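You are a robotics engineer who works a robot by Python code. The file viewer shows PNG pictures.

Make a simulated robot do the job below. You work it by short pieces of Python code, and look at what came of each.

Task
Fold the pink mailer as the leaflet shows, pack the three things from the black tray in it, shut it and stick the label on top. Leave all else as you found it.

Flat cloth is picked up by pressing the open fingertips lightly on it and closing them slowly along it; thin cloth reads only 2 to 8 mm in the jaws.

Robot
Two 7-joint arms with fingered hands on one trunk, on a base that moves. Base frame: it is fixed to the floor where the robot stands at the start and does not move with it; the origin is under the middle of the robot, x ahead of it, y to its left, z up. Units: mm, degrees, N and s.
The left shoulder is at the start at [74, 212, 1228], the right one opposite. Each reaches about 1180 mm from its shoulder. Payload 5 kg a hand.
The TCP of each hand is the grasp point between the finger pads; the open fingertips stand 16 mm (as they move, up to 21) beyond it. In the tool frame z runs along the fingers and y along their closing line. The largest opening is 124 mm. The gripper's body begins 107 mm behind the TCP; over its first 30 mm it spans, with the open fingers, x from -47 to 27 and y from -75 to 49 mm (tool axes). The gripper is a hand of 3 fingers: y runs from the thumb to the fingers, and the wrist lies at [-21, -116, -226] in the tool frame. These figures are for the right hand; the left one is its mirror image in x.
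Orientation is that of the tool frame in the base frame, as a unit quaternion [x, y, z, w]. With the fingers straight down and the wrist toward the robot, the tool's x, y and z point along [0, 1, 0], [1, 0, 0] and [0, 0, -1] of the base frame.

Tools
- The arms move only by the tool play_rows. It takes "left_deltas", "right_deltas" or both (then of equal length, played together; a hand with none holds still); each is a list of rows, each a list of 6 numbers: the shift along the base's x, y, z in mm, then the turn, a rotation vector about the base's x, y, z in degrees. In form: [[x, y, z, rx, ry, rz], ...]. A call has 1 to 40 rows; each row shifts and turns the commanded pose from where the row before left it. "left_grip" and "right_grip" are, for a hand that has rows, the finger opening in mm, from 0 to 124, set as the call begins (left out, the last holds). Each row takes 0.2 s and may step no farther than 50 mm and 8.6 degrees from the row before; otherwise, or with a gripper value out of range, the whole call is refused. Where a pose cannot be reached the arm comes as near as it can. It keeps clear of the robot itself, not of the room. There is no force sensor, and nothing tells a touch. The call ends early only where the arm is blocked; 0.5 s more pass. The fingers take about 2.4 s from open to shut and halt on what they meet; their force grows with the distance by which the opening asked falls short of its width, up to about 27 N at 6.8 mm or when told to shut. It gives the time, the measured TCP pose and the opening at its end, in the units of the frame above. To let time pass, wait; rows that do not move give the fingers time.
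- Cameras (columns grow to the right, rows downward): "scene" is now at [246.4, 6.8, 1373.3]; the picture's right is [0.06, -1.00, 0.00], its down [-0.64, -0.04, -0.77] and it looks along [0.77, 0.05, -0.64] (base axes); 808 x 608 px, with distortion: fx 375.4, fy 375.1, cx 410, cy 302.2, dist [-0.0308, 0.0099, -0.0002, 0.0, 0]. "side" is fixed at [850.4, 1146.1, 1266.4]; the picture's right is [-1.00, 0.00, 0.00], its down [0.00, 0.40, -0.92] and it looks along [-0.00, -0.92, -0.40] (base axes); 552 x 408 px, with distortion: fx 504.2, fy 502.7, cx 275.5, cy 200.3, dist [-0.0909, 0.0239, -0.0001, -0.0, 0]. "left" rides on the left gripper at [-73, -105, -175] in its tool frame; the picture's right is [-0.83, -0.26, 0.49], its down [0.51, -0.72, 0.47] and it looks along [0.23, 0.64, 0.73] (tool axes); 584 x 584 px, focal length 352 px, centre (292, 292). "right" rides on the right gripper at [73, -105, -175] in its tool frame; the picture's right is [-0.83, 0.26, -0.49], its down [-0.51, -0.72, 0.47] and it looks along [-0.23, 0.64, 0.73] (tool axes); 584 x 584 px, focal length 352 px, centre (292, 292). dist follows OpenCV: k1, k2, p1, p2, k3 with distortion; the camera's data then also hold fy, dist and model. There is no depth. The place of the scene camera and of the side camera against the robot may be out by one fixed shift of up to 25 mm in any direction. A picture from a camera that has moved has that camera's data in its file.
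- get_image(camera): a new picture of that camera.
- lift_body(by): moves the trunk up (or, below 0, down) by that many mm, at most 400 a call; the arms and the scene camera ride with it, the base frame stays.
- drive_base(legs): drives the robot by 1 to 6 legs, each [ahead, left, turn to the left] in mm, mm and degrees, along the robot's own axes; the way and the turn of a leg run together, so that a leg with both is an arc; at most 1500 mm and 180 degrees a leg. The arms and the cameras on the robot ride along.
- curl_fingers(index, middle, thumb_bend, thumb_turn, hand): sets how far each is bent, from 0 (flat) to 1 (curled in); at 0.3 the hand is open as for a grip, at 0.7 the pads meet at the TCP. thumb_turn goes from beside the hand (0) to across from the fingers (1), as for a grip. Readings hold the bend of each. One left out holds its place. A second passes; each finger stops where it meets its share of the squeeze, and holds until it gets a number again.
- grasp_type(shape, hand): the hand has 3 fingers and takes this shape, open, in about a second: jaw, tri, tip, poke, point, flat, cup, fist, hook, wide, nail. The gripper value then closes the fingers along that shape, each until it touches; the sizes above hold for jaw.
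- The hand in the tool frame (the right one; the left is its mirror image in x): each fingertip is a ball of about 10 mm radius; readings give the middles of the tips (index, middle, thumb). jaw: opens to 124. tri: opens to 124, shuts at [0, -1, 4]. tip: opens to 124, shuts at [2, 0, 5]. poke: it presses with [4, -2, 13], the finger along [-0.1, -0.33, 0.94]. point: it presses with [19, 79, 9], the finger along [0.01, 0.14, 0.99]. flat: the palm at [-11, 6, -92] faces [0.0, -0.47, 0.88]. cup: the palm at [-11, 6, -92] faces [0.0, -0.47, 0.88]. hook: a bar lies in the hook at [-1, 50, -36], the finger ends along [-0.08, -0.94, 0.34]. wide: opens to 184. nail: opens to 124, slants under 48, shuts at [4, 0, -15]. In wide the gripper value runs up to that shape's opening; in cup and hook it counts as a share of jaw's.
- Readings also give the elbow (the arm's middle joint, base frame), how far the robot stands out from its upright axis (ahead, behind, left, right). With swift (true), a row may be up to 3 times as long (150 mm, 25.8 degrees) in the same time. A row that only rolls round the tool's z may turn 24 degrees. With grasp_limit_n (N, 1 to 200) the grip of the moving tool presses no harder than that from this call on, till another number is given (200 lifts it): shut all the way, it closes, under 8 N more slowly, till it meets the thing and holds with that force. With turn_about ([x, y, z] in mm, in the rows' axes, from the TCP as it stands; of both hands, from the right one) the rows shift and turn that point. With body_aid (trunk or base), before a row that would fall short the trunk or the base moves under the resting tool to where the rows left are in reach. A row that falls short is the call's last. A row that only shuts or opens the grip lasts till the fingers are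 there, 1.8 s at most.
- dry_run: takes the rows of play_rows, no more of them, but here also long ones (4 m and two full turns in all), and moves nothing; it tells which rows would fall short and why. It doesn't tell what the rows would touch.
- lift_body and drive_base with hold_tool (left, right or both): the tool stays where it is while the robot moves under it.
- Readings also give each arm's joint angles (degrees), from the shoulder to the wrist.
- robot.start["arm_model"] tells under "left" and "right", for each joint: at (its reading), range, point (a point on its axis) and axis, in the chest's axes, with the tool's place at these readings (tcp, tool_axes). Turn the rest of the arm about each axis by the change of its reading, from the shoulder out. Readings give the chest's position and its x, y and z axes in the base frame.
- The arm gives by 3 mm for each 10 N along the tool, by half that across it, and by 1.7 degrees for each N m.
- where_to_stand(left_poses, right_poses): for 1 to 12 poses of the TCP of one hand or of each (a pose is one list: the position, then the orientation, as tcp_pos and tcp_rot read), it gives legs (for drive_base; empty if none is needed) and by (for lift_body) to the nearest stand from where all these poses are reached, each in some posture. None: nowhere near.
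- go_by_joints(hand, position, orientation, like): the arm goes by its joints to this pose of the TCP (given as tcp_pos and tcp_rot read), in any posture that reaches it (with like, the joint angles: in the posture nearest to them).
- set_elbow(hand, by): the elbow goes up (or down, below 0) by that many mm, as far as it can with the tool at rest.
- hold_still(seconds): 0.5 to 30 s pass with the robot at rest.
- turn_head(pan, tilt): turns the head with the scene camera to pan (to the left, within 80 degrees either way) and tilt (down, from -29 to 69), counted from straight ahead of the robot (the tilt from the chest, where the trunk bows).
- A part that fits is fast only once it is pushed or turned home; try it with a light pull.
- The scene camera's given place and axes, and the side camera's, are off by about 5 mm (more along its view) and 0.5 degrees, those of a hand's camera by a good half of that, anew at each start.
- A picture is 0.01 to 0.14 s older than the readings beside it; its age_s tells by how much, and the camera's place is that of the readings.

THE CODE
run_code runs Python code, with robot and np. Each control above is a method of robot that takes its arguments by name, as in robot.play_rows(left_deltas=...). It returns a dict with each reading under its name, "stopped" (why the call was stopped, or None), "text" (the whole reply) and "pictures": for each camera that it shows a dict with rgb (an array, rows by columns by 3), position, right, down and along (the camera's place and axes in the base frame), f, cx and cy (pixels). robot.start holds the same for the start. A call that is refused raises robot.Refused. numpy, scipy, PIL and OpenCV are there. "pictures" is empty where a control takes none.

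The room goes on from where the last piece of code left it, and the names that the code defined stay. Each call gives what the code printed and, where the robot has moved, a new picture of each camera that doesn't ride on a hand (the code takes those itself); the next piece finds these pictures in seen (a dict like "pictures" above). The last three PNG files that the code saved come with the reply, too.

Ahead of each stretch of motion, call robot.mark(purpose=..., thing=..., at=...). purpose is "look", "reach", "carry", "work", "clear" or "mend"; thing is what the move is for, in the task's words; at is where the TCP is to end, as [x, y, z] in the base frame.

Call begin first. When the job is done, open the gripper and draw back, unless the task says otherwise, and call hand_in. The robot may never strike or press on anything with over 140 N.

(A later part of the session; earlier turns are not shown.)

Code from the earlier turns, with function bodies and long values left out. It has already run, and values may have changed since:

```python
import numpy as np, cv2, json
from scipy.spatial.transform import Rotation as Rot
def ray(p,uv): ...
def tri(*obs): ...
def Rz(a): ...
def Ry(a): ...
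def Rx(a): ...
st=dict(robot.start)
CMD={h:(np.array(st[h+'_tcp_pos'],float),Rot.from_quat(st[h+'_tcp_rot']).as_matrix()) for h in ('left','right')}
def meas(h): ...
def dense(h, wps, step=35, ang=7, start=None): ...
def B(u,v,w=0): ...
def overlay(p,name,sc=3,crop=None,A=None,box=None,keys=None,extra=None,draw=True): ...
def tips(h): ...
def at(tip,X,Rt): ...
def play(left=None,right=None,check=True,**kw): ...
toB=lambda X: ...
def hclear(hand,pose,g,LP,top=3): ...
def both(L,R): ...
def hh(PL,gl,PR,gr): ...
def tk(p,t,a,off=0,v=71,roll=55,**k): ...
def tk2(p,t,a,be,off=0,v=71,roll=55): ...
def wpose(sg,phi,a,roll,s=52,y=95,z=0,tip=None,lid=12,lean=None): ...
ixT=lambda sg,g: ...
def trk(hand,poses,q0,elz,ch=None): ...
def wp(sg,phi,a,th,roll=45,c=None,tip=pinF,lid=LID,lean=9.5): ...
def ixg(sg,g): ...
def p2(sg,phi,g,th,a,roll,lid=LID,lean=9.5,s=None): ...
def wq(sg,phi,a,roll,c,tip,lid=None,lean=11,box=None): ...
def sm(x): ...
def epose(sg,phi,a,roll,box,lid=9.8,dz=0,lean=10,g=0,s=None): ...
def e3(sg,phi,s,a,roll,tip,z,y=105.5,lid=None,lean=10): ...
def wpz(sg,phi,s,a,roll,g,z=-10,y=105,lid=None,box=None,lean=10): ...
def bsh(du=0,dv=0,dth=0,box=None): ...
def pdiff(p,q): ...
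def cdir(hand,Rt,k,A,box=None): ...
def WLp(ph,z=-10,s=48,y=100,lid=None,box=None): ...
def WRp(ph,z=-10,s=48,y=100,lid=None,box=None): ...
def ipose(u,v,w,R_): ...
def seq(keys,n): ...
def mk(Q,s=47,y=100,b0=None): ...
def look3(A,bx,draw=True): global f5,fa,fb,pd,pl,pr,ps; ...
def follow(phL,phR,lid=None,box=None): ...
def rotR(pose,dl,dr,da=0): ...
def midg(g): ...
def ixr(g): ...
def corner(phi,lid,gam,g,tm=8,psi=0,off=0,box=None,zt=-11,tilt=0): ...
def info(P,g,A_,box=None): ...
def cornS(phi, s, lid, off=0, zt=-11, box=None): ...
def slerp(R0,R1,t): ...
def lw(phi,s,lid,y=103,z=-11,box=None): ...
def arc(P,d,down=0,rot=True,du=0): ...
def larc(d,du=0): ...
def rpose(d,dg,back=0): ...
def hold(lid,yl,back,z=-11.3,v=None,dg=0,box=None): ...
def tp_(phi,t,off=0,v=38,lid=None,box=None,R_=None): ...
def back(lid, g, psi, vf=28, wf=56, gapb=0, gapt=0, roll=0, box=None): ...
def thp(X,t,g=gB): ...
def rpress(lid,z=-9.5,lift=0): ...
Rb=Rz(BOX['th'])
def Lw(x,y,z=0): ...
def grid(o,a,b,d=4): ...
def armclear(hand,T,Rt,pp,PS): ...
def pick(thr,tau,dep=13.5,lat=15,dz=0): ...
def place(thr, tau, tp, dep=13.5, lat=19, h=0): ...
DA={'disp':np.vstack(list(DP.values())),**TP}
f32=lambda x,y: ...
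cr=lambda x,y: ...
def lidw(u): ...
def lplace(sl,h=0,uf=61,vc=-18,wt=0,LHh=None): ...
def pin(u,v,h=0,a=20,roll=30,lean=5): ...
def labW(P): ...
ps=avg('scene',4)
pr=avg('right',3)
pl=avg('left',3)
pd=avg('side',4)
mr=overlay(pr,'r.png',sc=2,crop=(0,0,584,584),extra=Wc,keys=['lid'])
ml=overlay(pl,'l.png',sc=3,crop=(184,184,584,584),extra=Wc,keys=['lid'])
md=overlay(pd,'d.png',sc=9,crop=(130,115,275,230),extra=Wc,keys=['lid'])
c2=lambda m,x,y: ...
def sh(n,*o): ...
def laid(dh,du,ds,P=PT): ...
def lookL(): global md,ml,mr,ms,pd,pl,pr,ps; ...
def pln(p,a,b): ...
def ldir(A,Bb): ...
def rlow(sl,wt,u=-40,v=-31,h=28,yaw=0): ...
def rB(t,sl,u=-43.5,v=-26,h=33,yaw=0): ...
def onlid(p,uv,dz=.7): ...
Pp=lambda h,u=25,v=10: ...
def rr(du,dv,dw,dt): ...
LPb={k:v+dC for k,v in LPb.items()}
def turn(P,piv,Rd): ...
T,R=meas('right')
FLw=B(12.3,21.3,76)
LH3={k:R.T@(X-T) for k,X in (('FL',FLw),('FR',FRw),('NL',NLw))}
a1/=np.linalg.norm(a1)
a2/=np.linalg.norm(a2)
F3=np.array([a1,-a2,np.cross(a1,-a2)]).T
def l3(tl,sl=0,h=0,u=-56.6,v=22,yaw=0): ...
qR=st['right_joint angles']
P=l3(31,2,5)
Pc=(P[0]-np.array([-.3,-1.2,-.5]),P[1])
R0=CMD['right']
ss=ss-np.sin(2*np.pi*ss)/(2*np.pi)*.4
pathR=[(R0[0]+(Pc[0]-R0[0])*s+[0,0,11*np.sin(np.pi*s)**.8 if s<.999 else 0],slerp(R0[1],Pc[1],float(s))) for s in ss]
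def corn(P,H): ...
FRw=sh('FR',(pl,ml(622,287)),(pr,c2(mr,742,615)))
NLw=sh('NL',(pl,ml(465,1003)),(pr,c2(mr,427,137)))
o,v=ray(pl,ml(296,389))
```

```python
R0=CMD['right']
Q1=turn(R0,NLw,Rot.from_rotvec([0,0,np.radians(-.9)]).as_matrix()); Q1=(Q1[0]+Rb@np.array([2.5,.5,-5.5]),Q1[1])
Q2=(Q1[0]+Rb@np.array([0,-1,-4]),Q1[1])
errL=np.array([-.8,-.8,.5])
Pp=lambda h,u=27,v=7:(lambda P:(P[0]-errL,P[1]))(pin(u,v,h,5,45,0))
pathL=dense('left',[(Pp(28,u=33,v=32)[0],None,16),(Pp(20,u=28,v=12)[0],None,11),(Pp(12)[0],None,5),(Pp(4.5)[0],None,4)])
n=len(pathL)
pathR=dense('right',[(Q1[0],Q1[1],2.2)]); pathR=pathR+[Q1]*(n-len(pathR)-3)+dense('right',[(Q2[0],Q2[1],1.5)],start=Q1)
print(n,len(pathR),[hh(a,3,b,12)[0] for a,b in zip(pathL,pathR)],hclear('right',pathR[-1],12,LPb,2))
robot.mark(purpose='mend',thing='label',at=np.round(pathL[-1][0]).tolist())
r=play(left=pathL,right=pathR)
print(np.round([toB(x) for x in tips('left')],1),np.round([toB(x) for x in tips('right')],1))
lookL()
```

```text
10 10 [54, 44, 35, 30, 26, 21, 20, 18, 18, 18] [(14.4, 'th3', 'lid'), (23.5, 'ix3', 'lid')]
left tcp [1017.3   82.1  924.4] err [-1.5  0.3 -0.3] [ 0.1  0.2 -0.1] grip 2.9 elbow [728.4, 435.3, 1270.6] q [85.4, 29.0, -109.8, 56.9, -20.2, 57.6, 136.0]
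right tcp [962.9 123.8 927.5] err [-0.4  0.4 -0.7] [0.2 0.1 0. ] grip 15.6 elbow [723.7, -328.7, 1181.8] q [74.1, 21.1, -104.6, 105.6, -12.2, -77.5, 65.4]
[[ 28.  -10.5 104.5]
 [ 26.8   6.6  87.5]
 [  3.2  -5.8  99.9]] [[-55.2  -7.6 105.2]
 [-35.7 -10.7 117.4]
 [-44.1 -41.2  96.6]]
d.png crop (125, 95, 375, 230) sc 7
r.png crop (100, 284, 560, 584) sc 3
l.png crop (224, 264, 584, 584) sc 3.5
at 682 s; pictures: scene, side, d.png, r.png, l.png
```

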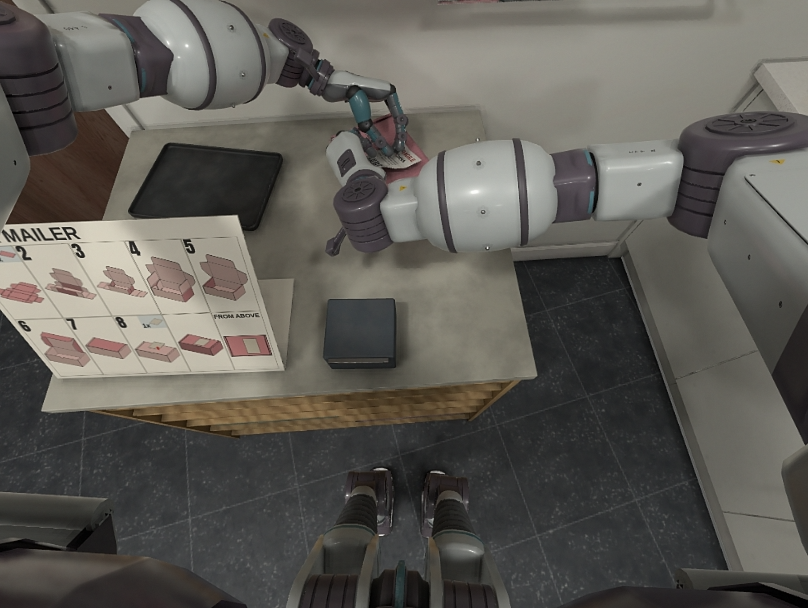

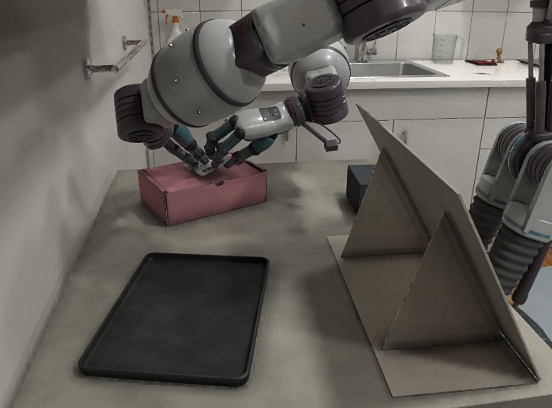

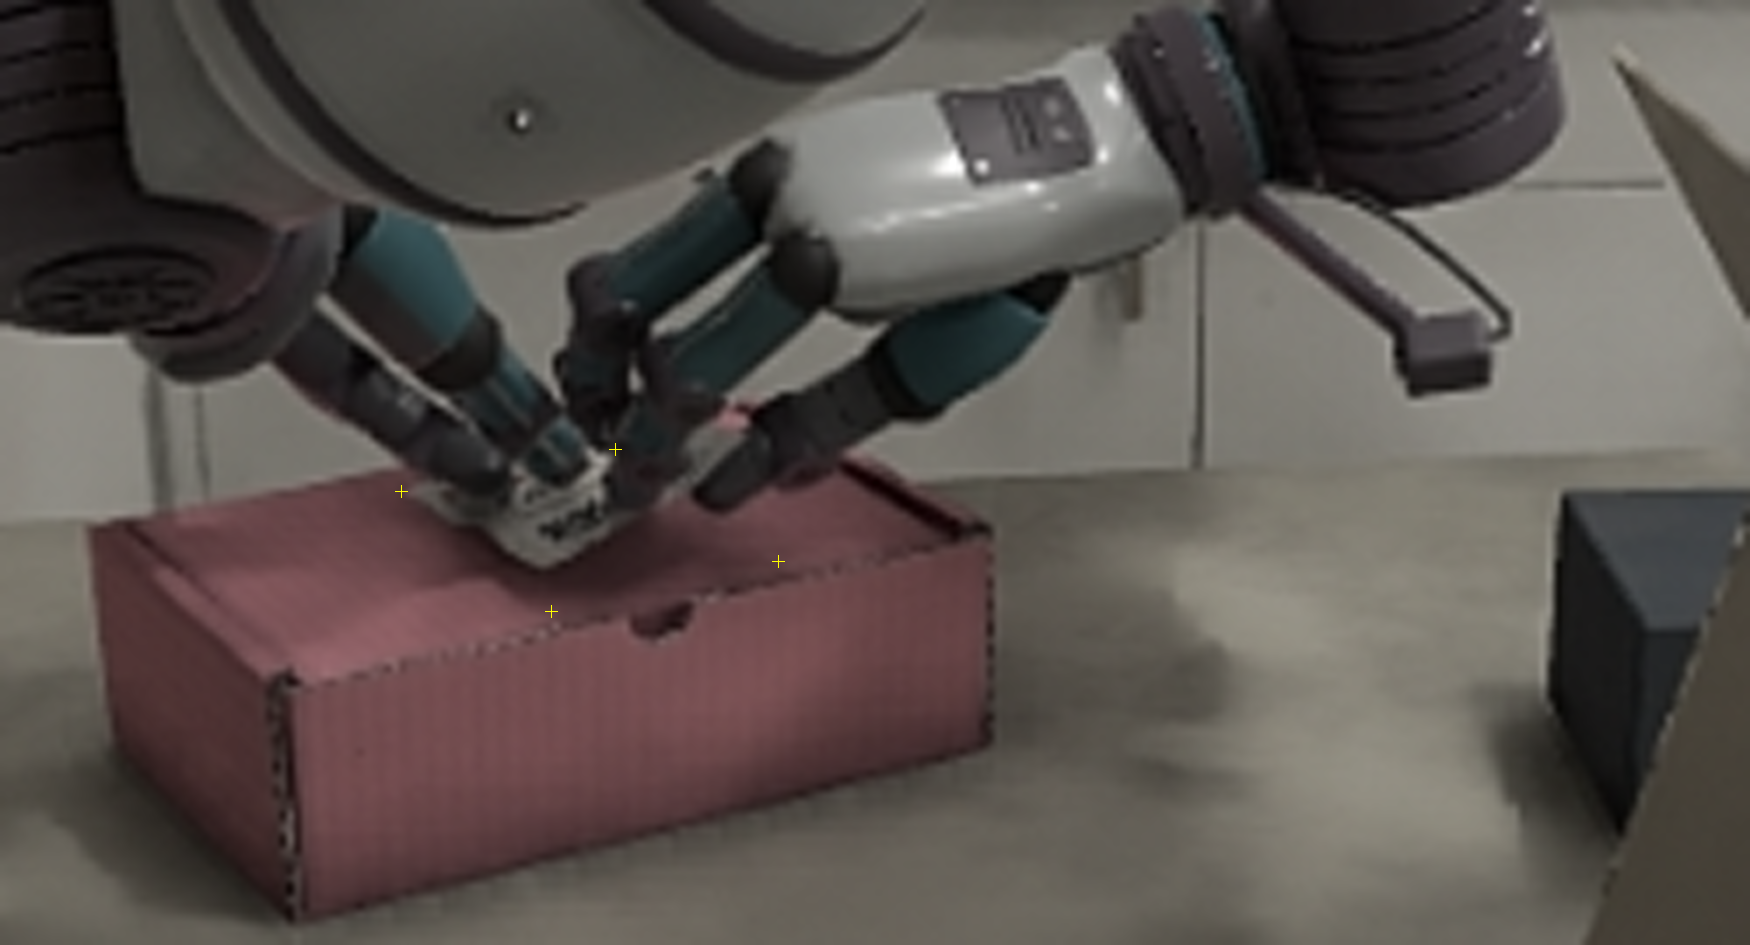

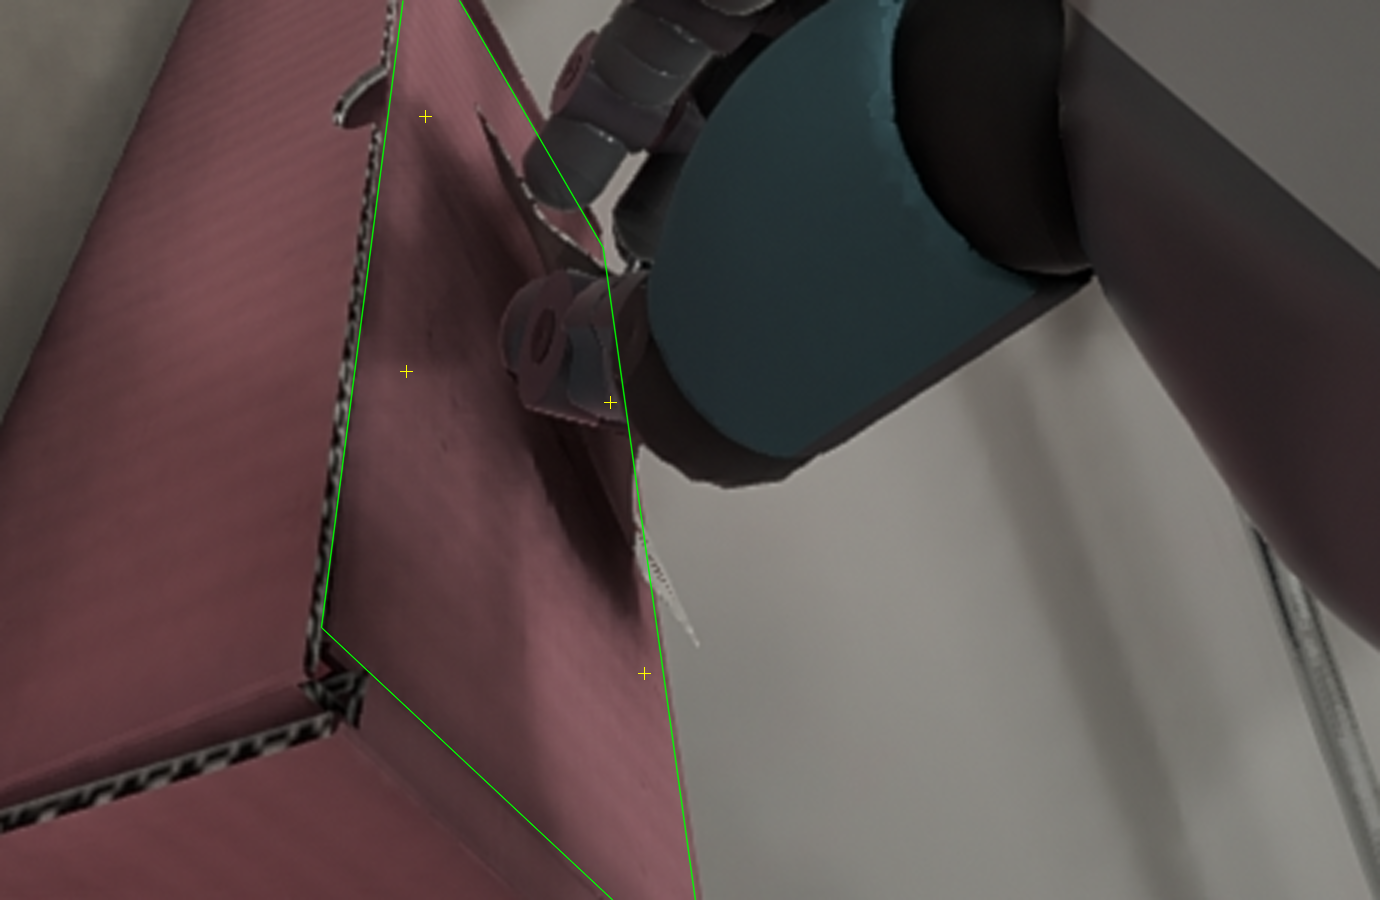

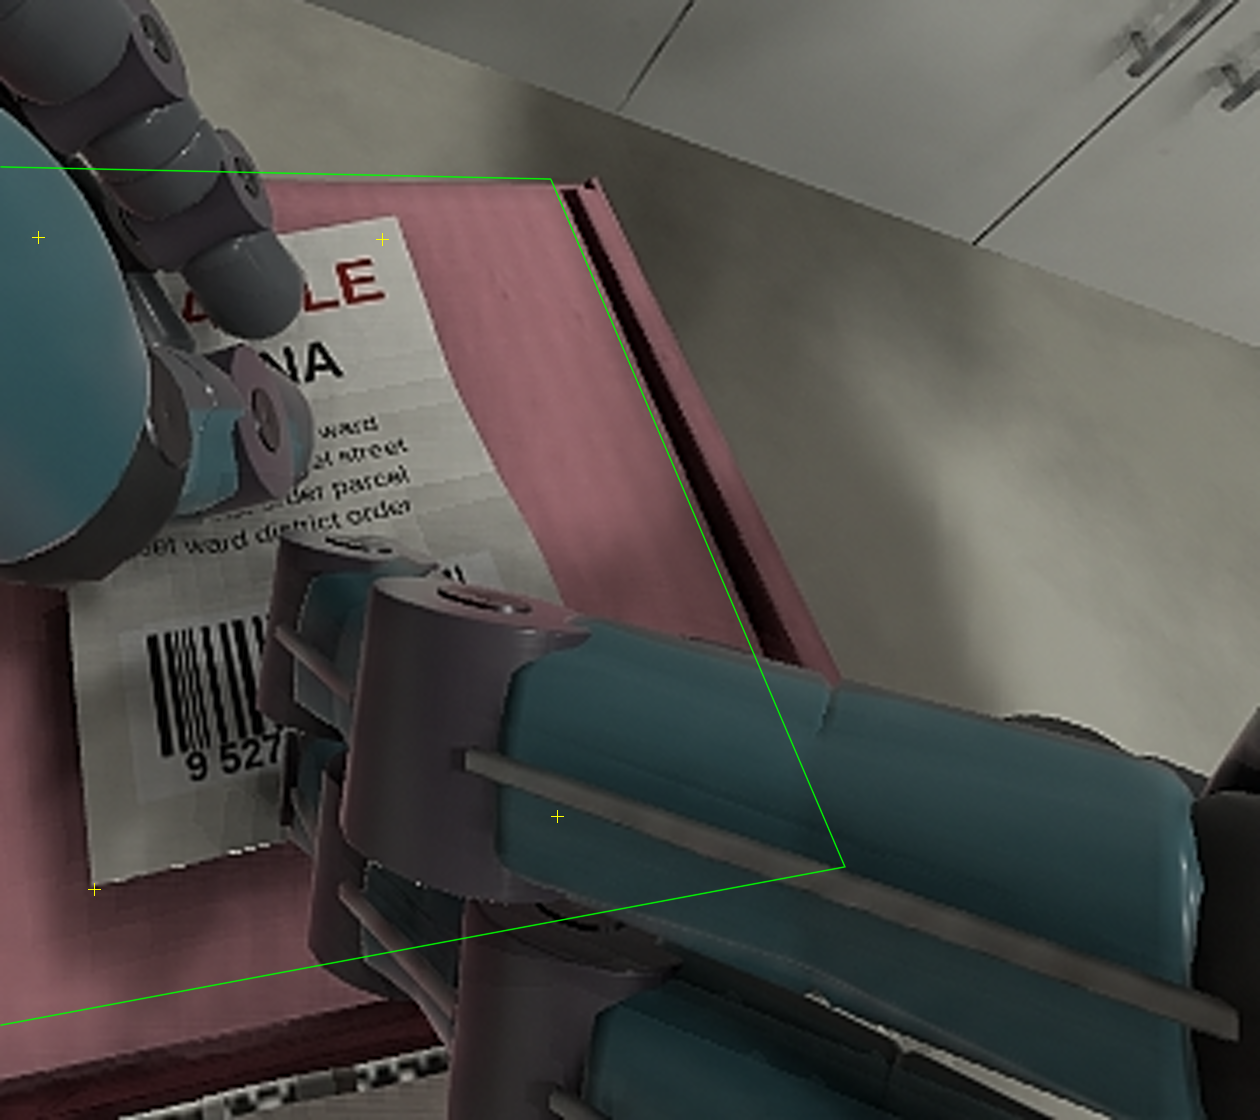

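```python
FRw=sh('FR',(pl,ml(396,216)),(pr,c2(mr,698,645)))
NLw=sh('NL',(pl,ml(92,887)),(pr,c2(mr,478,108)))
print('FL side',onlid(pd,md(412,492),2.5),onlid(pd,md(412,492),5), 'scene', [onlid(ps,(x,y),3) for x,y in ()])
m1=overlay(pd,'d.png',sc=16,crop=(175,135,255,190),draw=False)
m2=overlay(pr,'r.png',sc=6,crop=(215,300,395,510),draw=False)
m3=overlay(ps,'s.png',sc=16,crop=(355,115,435,185),draw=False,extra=np.array([B(u,v,lidw(u)+2) for u,v in((59,21.5),(59,-55.5),(-56.6,-55.5),(-56.6,21.5))]))
print(st['right_fingertips'],st['right_bend'])
```

```text
FR [ 54.6 -52.6  88.9] [0.2, 0.2]
NL [-57.4  23.3  82.9] [1.1, 1.1]
FL side [50.8 20.9 77.5] [44.7 23.3 79.8] scene []
d.png crop (175, 135, 255, 190) sc 16
r.png crop (215, 300, 395, 510) sc 6
s.png crop (355, 115, 435, 185) sc 16
[[8.4, 17.1, 4.5], [-14.8, 16.6, 5.1], [-0.2, -18.2, 2.5]] [0.65, 0.65, 0.64, 1.0]
at 682 s; pictures: d.png, r.png, s.png
```

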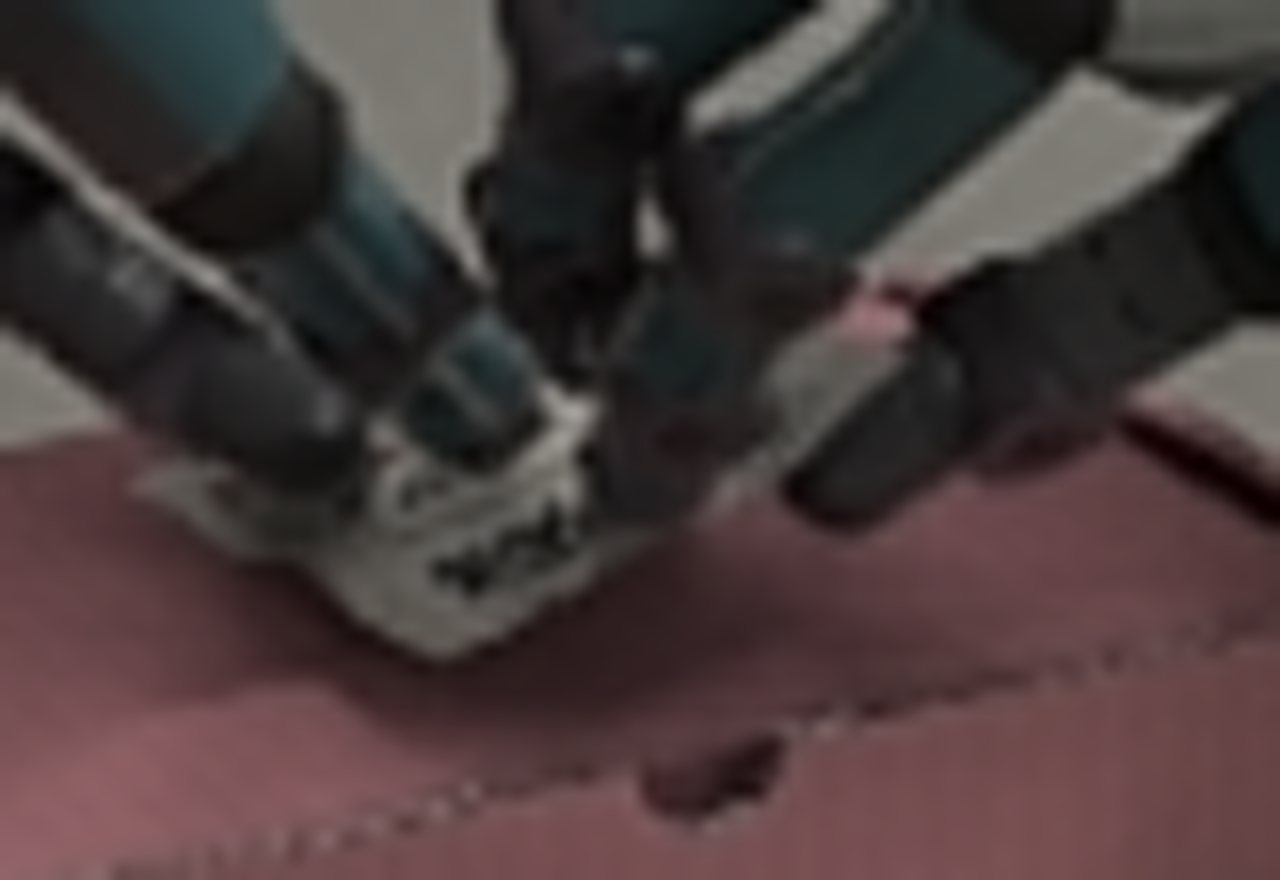

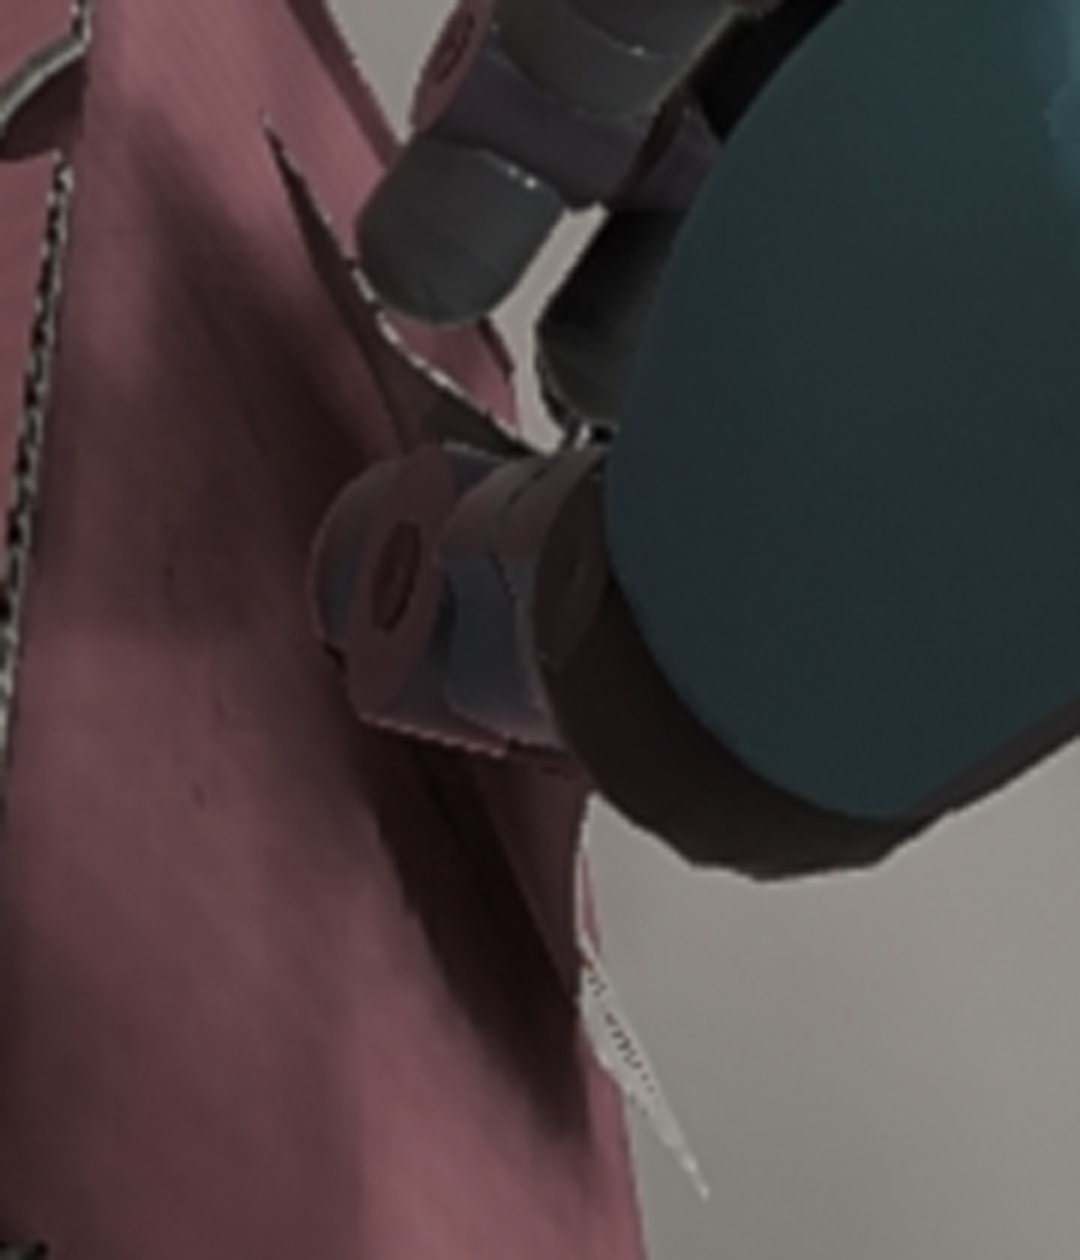

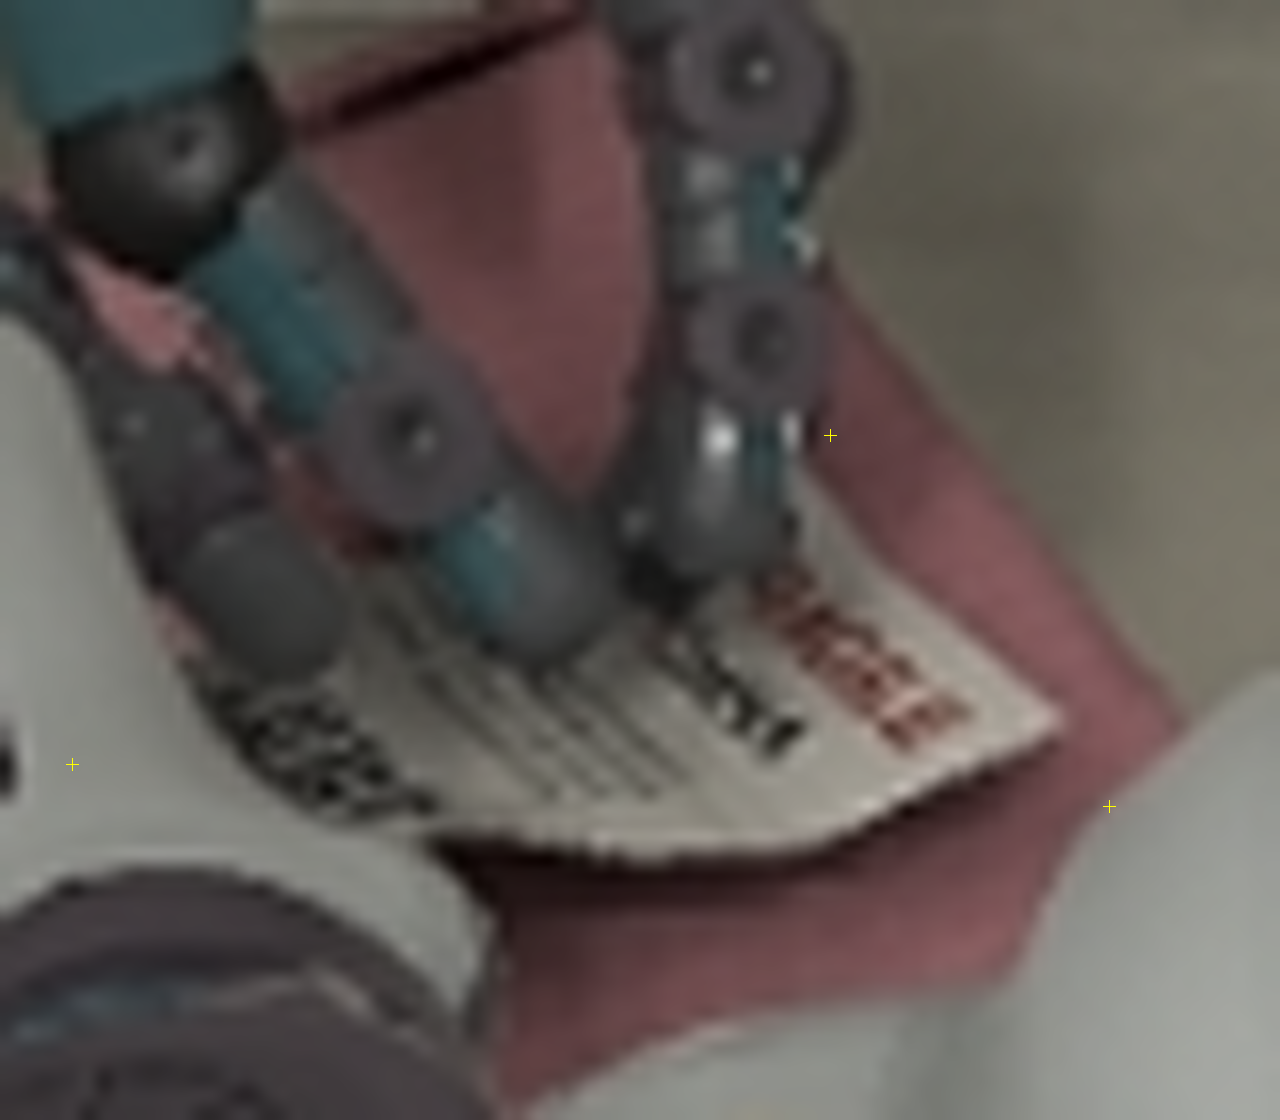

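```python
T,R=meas('right'); errR=T-CMD['right'][0]
tp=np.array(st['right_fingertips']); thT,ixT,mdT=tp[2],tp[0],tp[1]
d=Rb.T@R@(ixT-thT); hd=np.hypot(d[0],d[1]); a0=np.degrees(np.arctan2(d[2],hd)); axh=Rb@np.array([d[1],-d[0],0])/hd
def rfin(dw,yaw,h):
    a1=np.degrees(np.arcsin(dw/np.linalg.norm(d)))
    Rt=Rot.from_rotvec([0,0,np.radians(yaw)]).as_matrix()@Rot.from_rotvec(axh*np.radians(a1-a0)).as_matrix()@R
    P=at(thT,B(-42,-44.5,80),Rt); ix=toB(P[0]+Rt@ixT)
    return (P[0]+[0,0,lidw(ix[0])+12.9+h-ix[2]],Rt)
for dw,yaw in((-3,-10),(-3,-6),(-4,-8)):
    P=rfin(dw,yaw,3); path=dense('right',[(P[0],P[1],3)],ang=3.5)
    tr=trk('right',path,st['right_joint angles'],1182)
    print(dw,yaw,len(path),np.round([toB(P[0]+P[1]@x) for x in tp],1).tolist(),np.round(tr[-1][0]),round(float(tr[-1][1]),1),tr[-1][3],[hh(meas('left'),3,p,14) for p in path][-1],hclear('right',P,14,LPb,4))
    print(np.round(Rb.T@P[1],2).T.tolist())
```

```text
-3 -10 6 [[-47.2, -8.6, 87.7], [-29.2, -10.8, 102.2], [-42.0, -44.5, 90.7]] [ 74.  14. -99.  99.   7. -89.  52.] 0.0 {'leaf': (72, 'wrist')} (6, 'th1', 'mid1') [(5.7, 'ix3', 'lid'), (7.0, 'th3', 'lid'), (20.6, 'mid3', 'lid'), (21.0, 'ix3', 'F')]
[[-0.76, 0.08, -0.65], [0.0, 0.99, 0.12], [0.65, 0.09, -0.75]]
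-3 -6 6 [[-49.7, -9.1, 87.6], [-31.6, -10.0, 102.2], [-42.0, -44.5, 90.6]] [ 74.  15. -99. 100.   6. -85.  50.] 0.0 {'leaf': (81, 'wrist'), 'disp': (114, 'cam')} (11, 'th1', 'mid1') [(5.6, 'ix3', 'lid'), (7.0, 'th3', 'lid'), (18.9, 'ix3', 'F'), (20.5, 'ix2', 'F')]
[[-0.76, 0.02, -0.65], [-0.07, 0.99, 0.12], [0.64, 0.13, -0.75]]
-4 -8 7 [[-48.4, -8.9, 87.7], [-30.4, -10.1, 102.3], [-42.0, -44.5, 91.7]] [ 74.  14. -99.  99.   8. -87.  49.] 0.0 {'leaf': (76, 'wrist')} (8, 'th1', 'mid1') [(5.7, 'ix3', 'lid'), (8.0, 'th3', 'lid'), (19.9, 'ix3', 'F'), (20.7, 'mid3', 'lid')]
[[-0.76, 0.03, -0.65], [-0.03, 1.0, 0.09], [0.65, 0.09, -0.75]]
at 682 s; pictures: none, as the robot has not moved
```

```python
P=rfin(-3,-5,3); Pc=(P[0]-errR,P[1]); L0=CMD['left']; R0=CMD['right']
pathL=[(L0[0]+[0,0,-d_],L0[1]) for d_ in (2.5,5,6.5)]
pathR=[R0]*3+dense('right',[(Pc[0],Pc[1],3)],ang=3)
pathL,pathR=both(pathL,pathR)
robot.mark(purpose='work',thing='label',at=np.round(P[0]).tolist())
r=play(left=pathL,right=pathR)
print(np.round([toB(x) for x in tips('left')],1),np.round([toB(x) for x in tips('right')],1))
lookL()
```

```text
left tcp [1018.9   81.1  921.9] err [ 0.1 -0.7  3.7] [-0.1  0.1  0.1] grip 4.7 elbow [726.6, 435.4, 1265.7] q [85.1, 28.9, -109.6, 56.6, -20.1, 57.6, 135.7]
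right tcp [964.6 121.8 917.3] err [0.6 1.4 0.5] [0.1 0.1 0.1] grip 12.8 elbow [742.3, -284.6, 1203.3] q [77.2, 15.5, -102.5, 100.1, 8.2, -83.5, 51.9]
[[ 28.5  -9.1 102.8]
 [ 27.    7.   86.1]
 [  4.9  -5.   97.3]] [[-50.7  -7.9  88.8]
 [-32.6  -8.5 103.3]
 [-41.8 -42.5  90.4]]
d.png crop (125, 95, 375, 230) sc 7
r.png crop (100, 284, 560, 584) sc 3
l.png crop (224, 264, 584, 584) sc 3.5
at 685 s; pictures: scene, side, d.png, r.png, l.png
```

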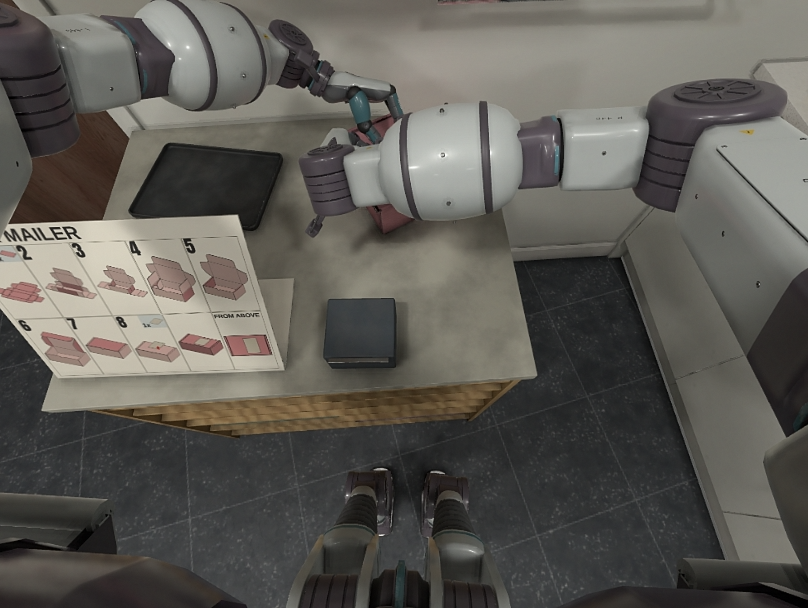

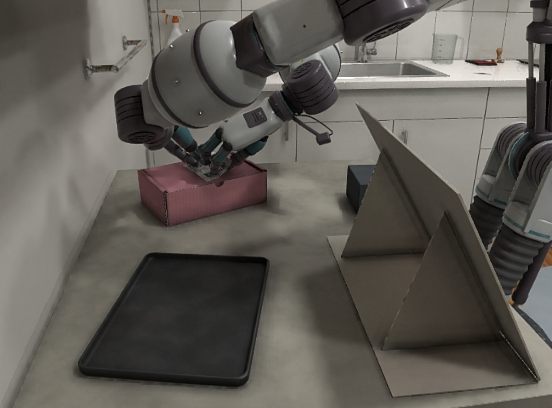

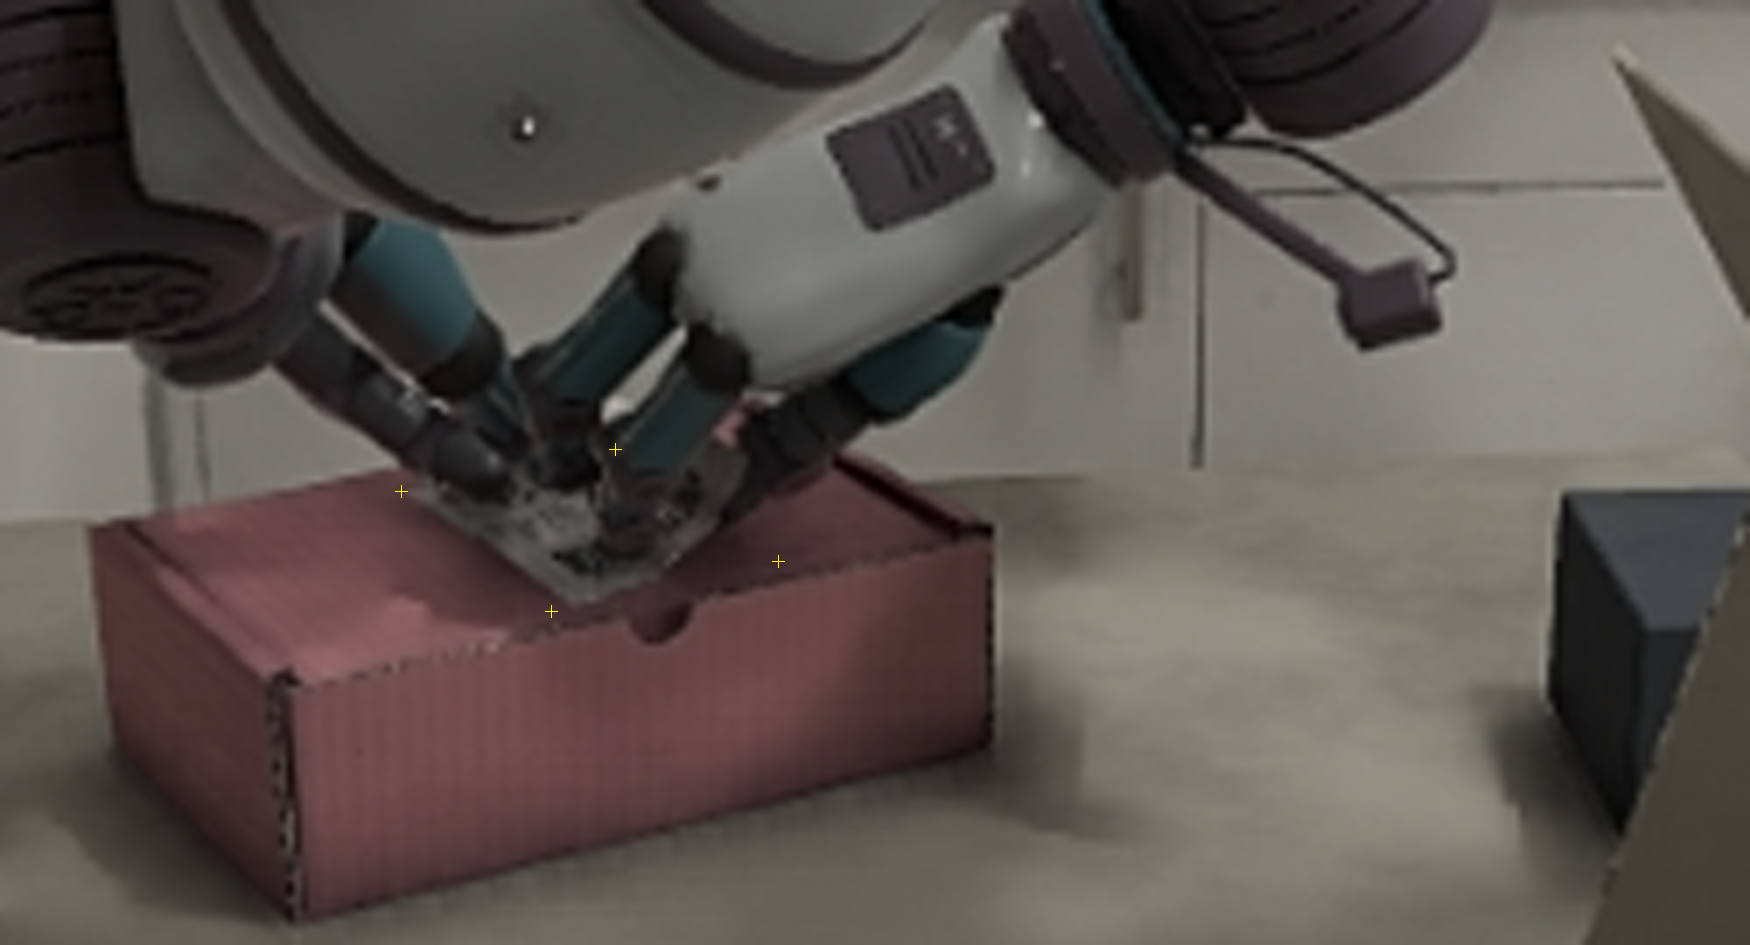

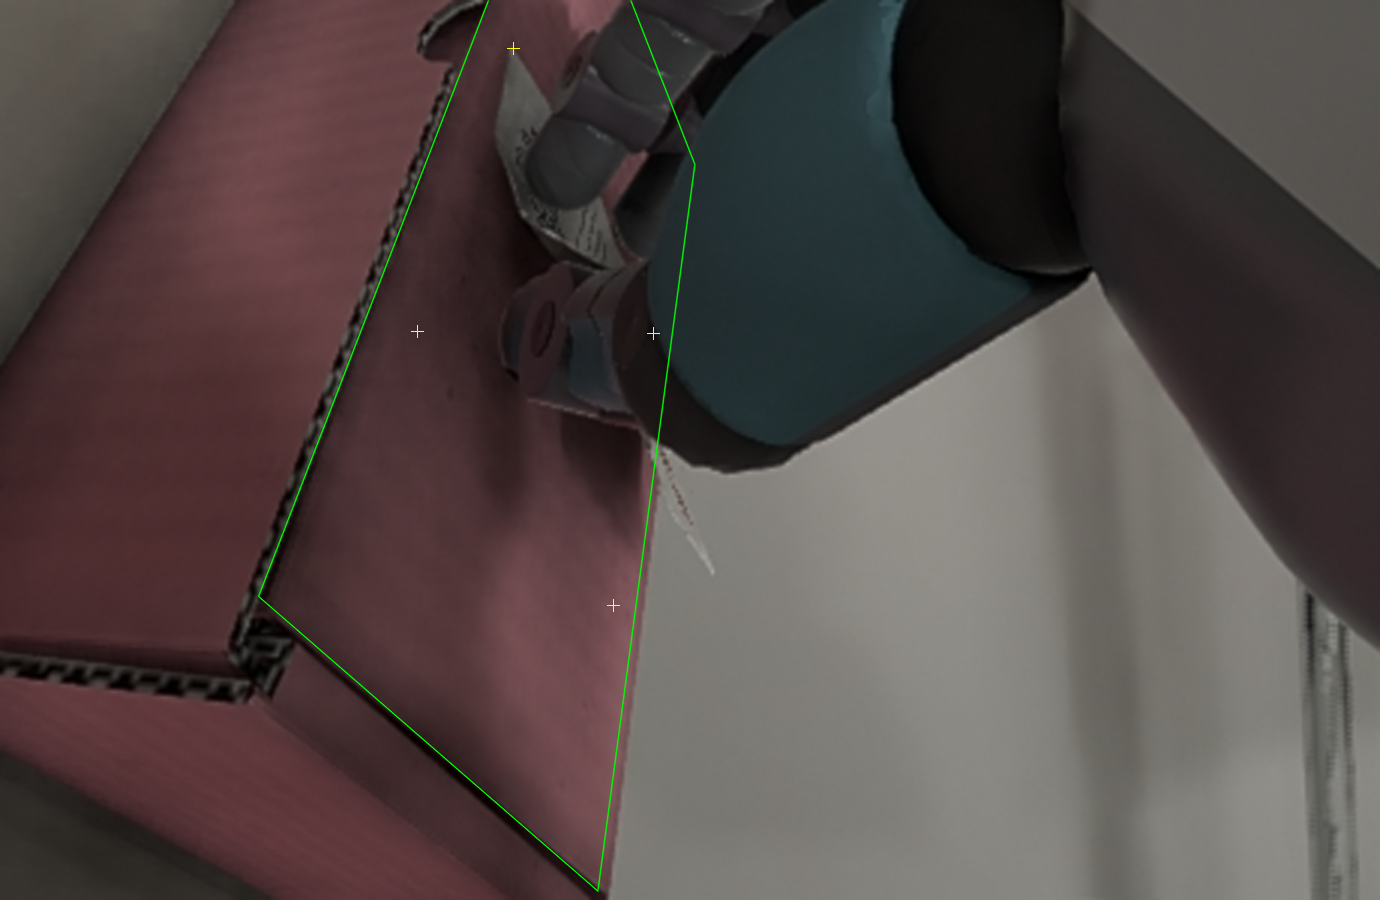

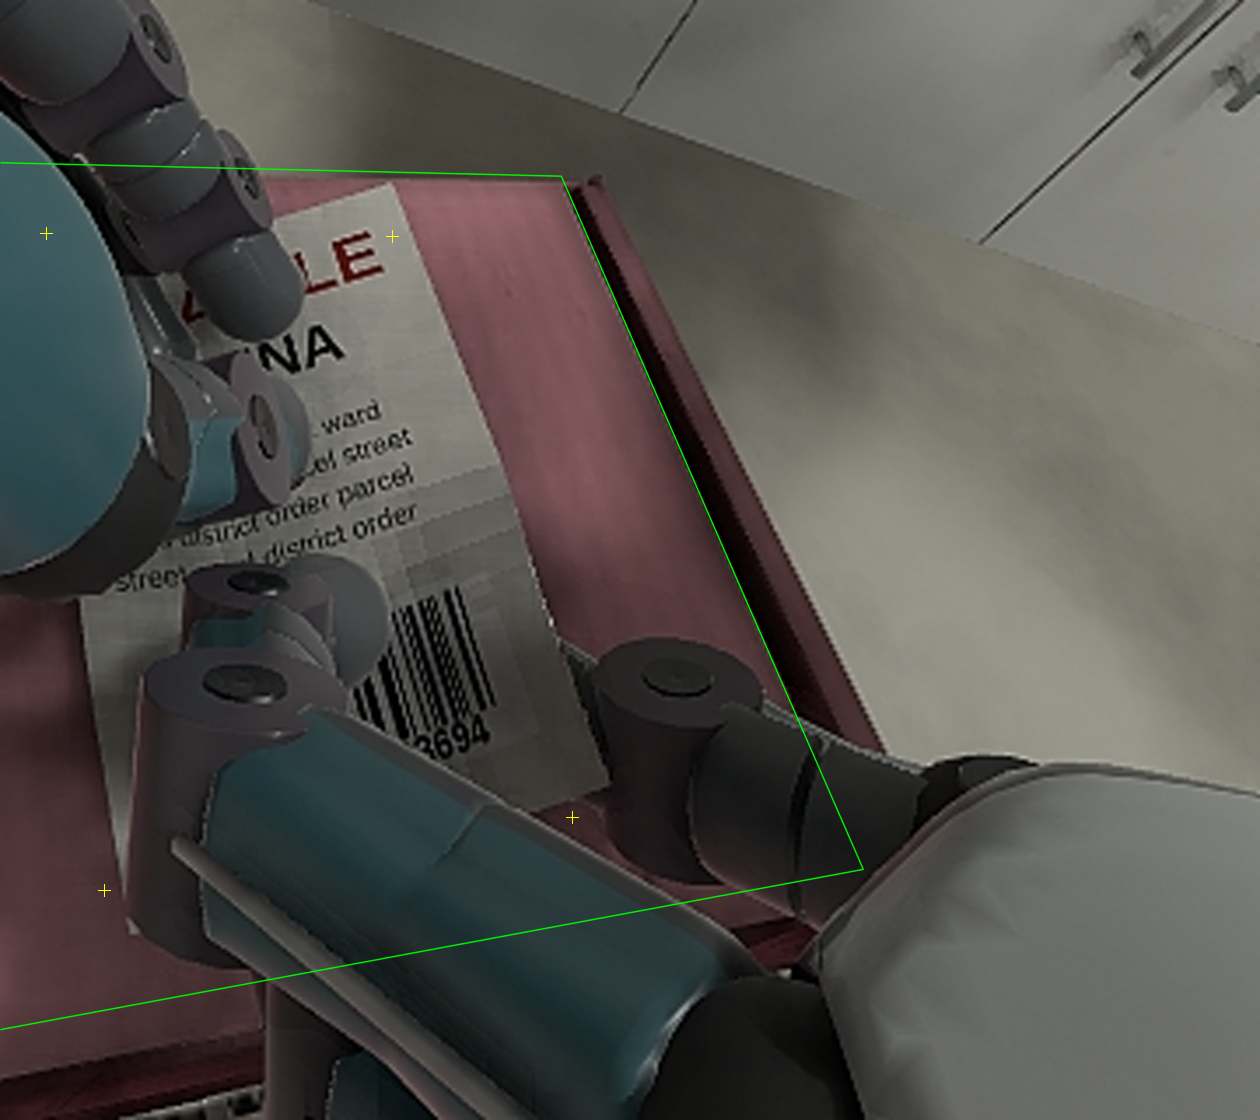

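```python
FRw=sh('FR',(pl,ml(391,182)),(pr,c2(mr,713,574)))
NLw=sh('NL',(pl,ml(129,934)),(pr,c2(mr,514,52)))
print('left edge',onlid(pl,ml(129,934),2),onlid(pl,ml(80,600),2),'side',onlid(pd,md(413,494),2.5),onlid(pd,md(575,604),2.5))
print('lid',onlid(pl,ml(0,1078)),onlid(pl,ml(260,1029)),onlid(pl,ml(790,918)),'| right',onlid(pl,ml(571,188)),onlid(pl,ml(790,690)),'| back',onlid(pl,ml(280,182)),onlid(pl,ml(560,185)))
m2=overlay(pr,'r.png',sc=8,crop=(225,280,365,440),draw=False)
```

```text
FR [ 55.1 -45.9  98.4] [0.1, 0.1]
NL [-61.9  18.5  72.2] [0.5, 0.5]
left edge [-62.6  19.   73.3] [-16.   21.7  74.9] side [49.  21.3 77.5] [-60.7  15.5  73.9]
lid [-75.5  37.3  71.6] [-75.8   1.9  71.6] [-75.  -87.7  71.6] | right [  73.1 -106.6   76.5] [ -42.2 -106.2   72.7] | back [ 73.1 -31.8  76.5] [  74.  -103.8   76.5]
r.png crop (225, 280, 365, 440) sc 8
at 685 s; pictures: r.png
```

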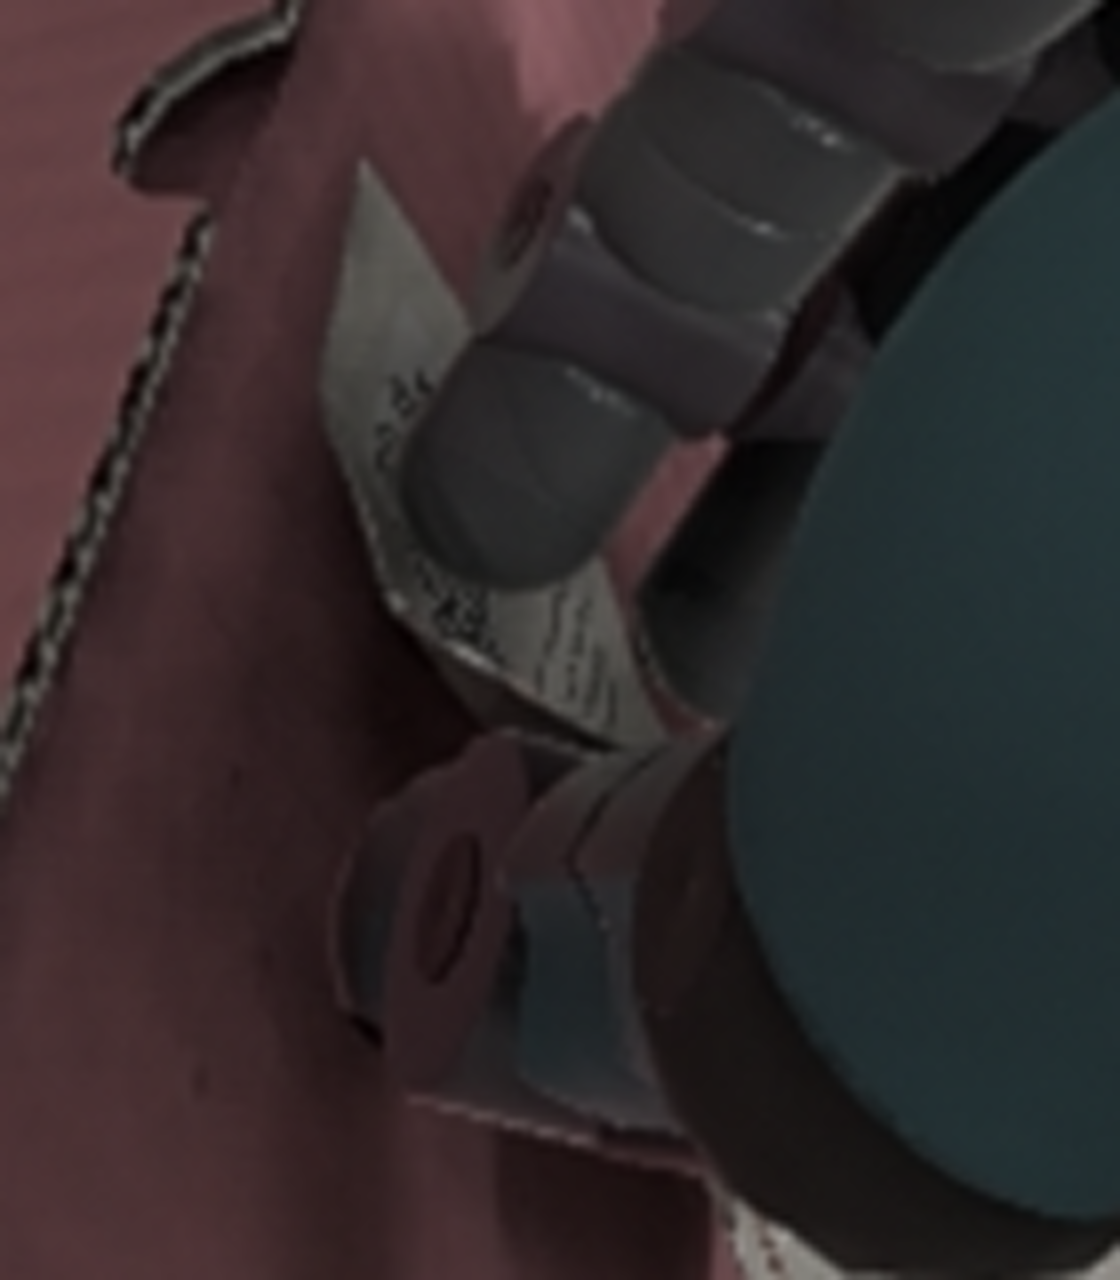

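```python
R0=CMD['right']
pathR=[(R0[0]+Rb@np.array([-.4*k,1.8*k,-.5*k]),R0[1]) for k in (1,2,3)]
print(hh(meas('left'),4,meas('right'),13),hh(meas('left'),4,(pathR[-1][0]+(meas('right')[0]-R0[0]),R0[1]),13))
robot.mark(purpose='work',thing='label',at=np.round(pathR[-1][0]).tolist())
r=play(right=pathR)
print(np.round([toB(x) for x in tips('left')],1),np.round([toB(x) for x in tips('right')],1))
lookL()
```

```text
(13, 'th1', 'mid1') (11, 'th1', 'mid2')
right tcp [967.3 123.2 915.7] err [-0.7 -1.   0.4] [0.1 0.1 0.1] grip 12.8 elbow [745.2, -282.2, 1201.0] q [77.1, 15.1, -102.3, 99.3, 8.2, -83.2, 51.7]
[[ 26.   -9.4 103. ]
 [ 26.    6.4  86.7]
 [  2.5  -5.3  97.5]] [[-50.5  -4.8  87.2]
 [-32.3  -5.4 101.7]
 [-41.5 -39.5  88.8]]
d.png crop (125, 95, 375, 230) sc 7
r.png crop (100, 284, 560, 584) sc 3
l.png crop (224, 264, 584, 584) sc 3.5
at 687 s; pictures: scene, side, d.png, r.png, l.png
```

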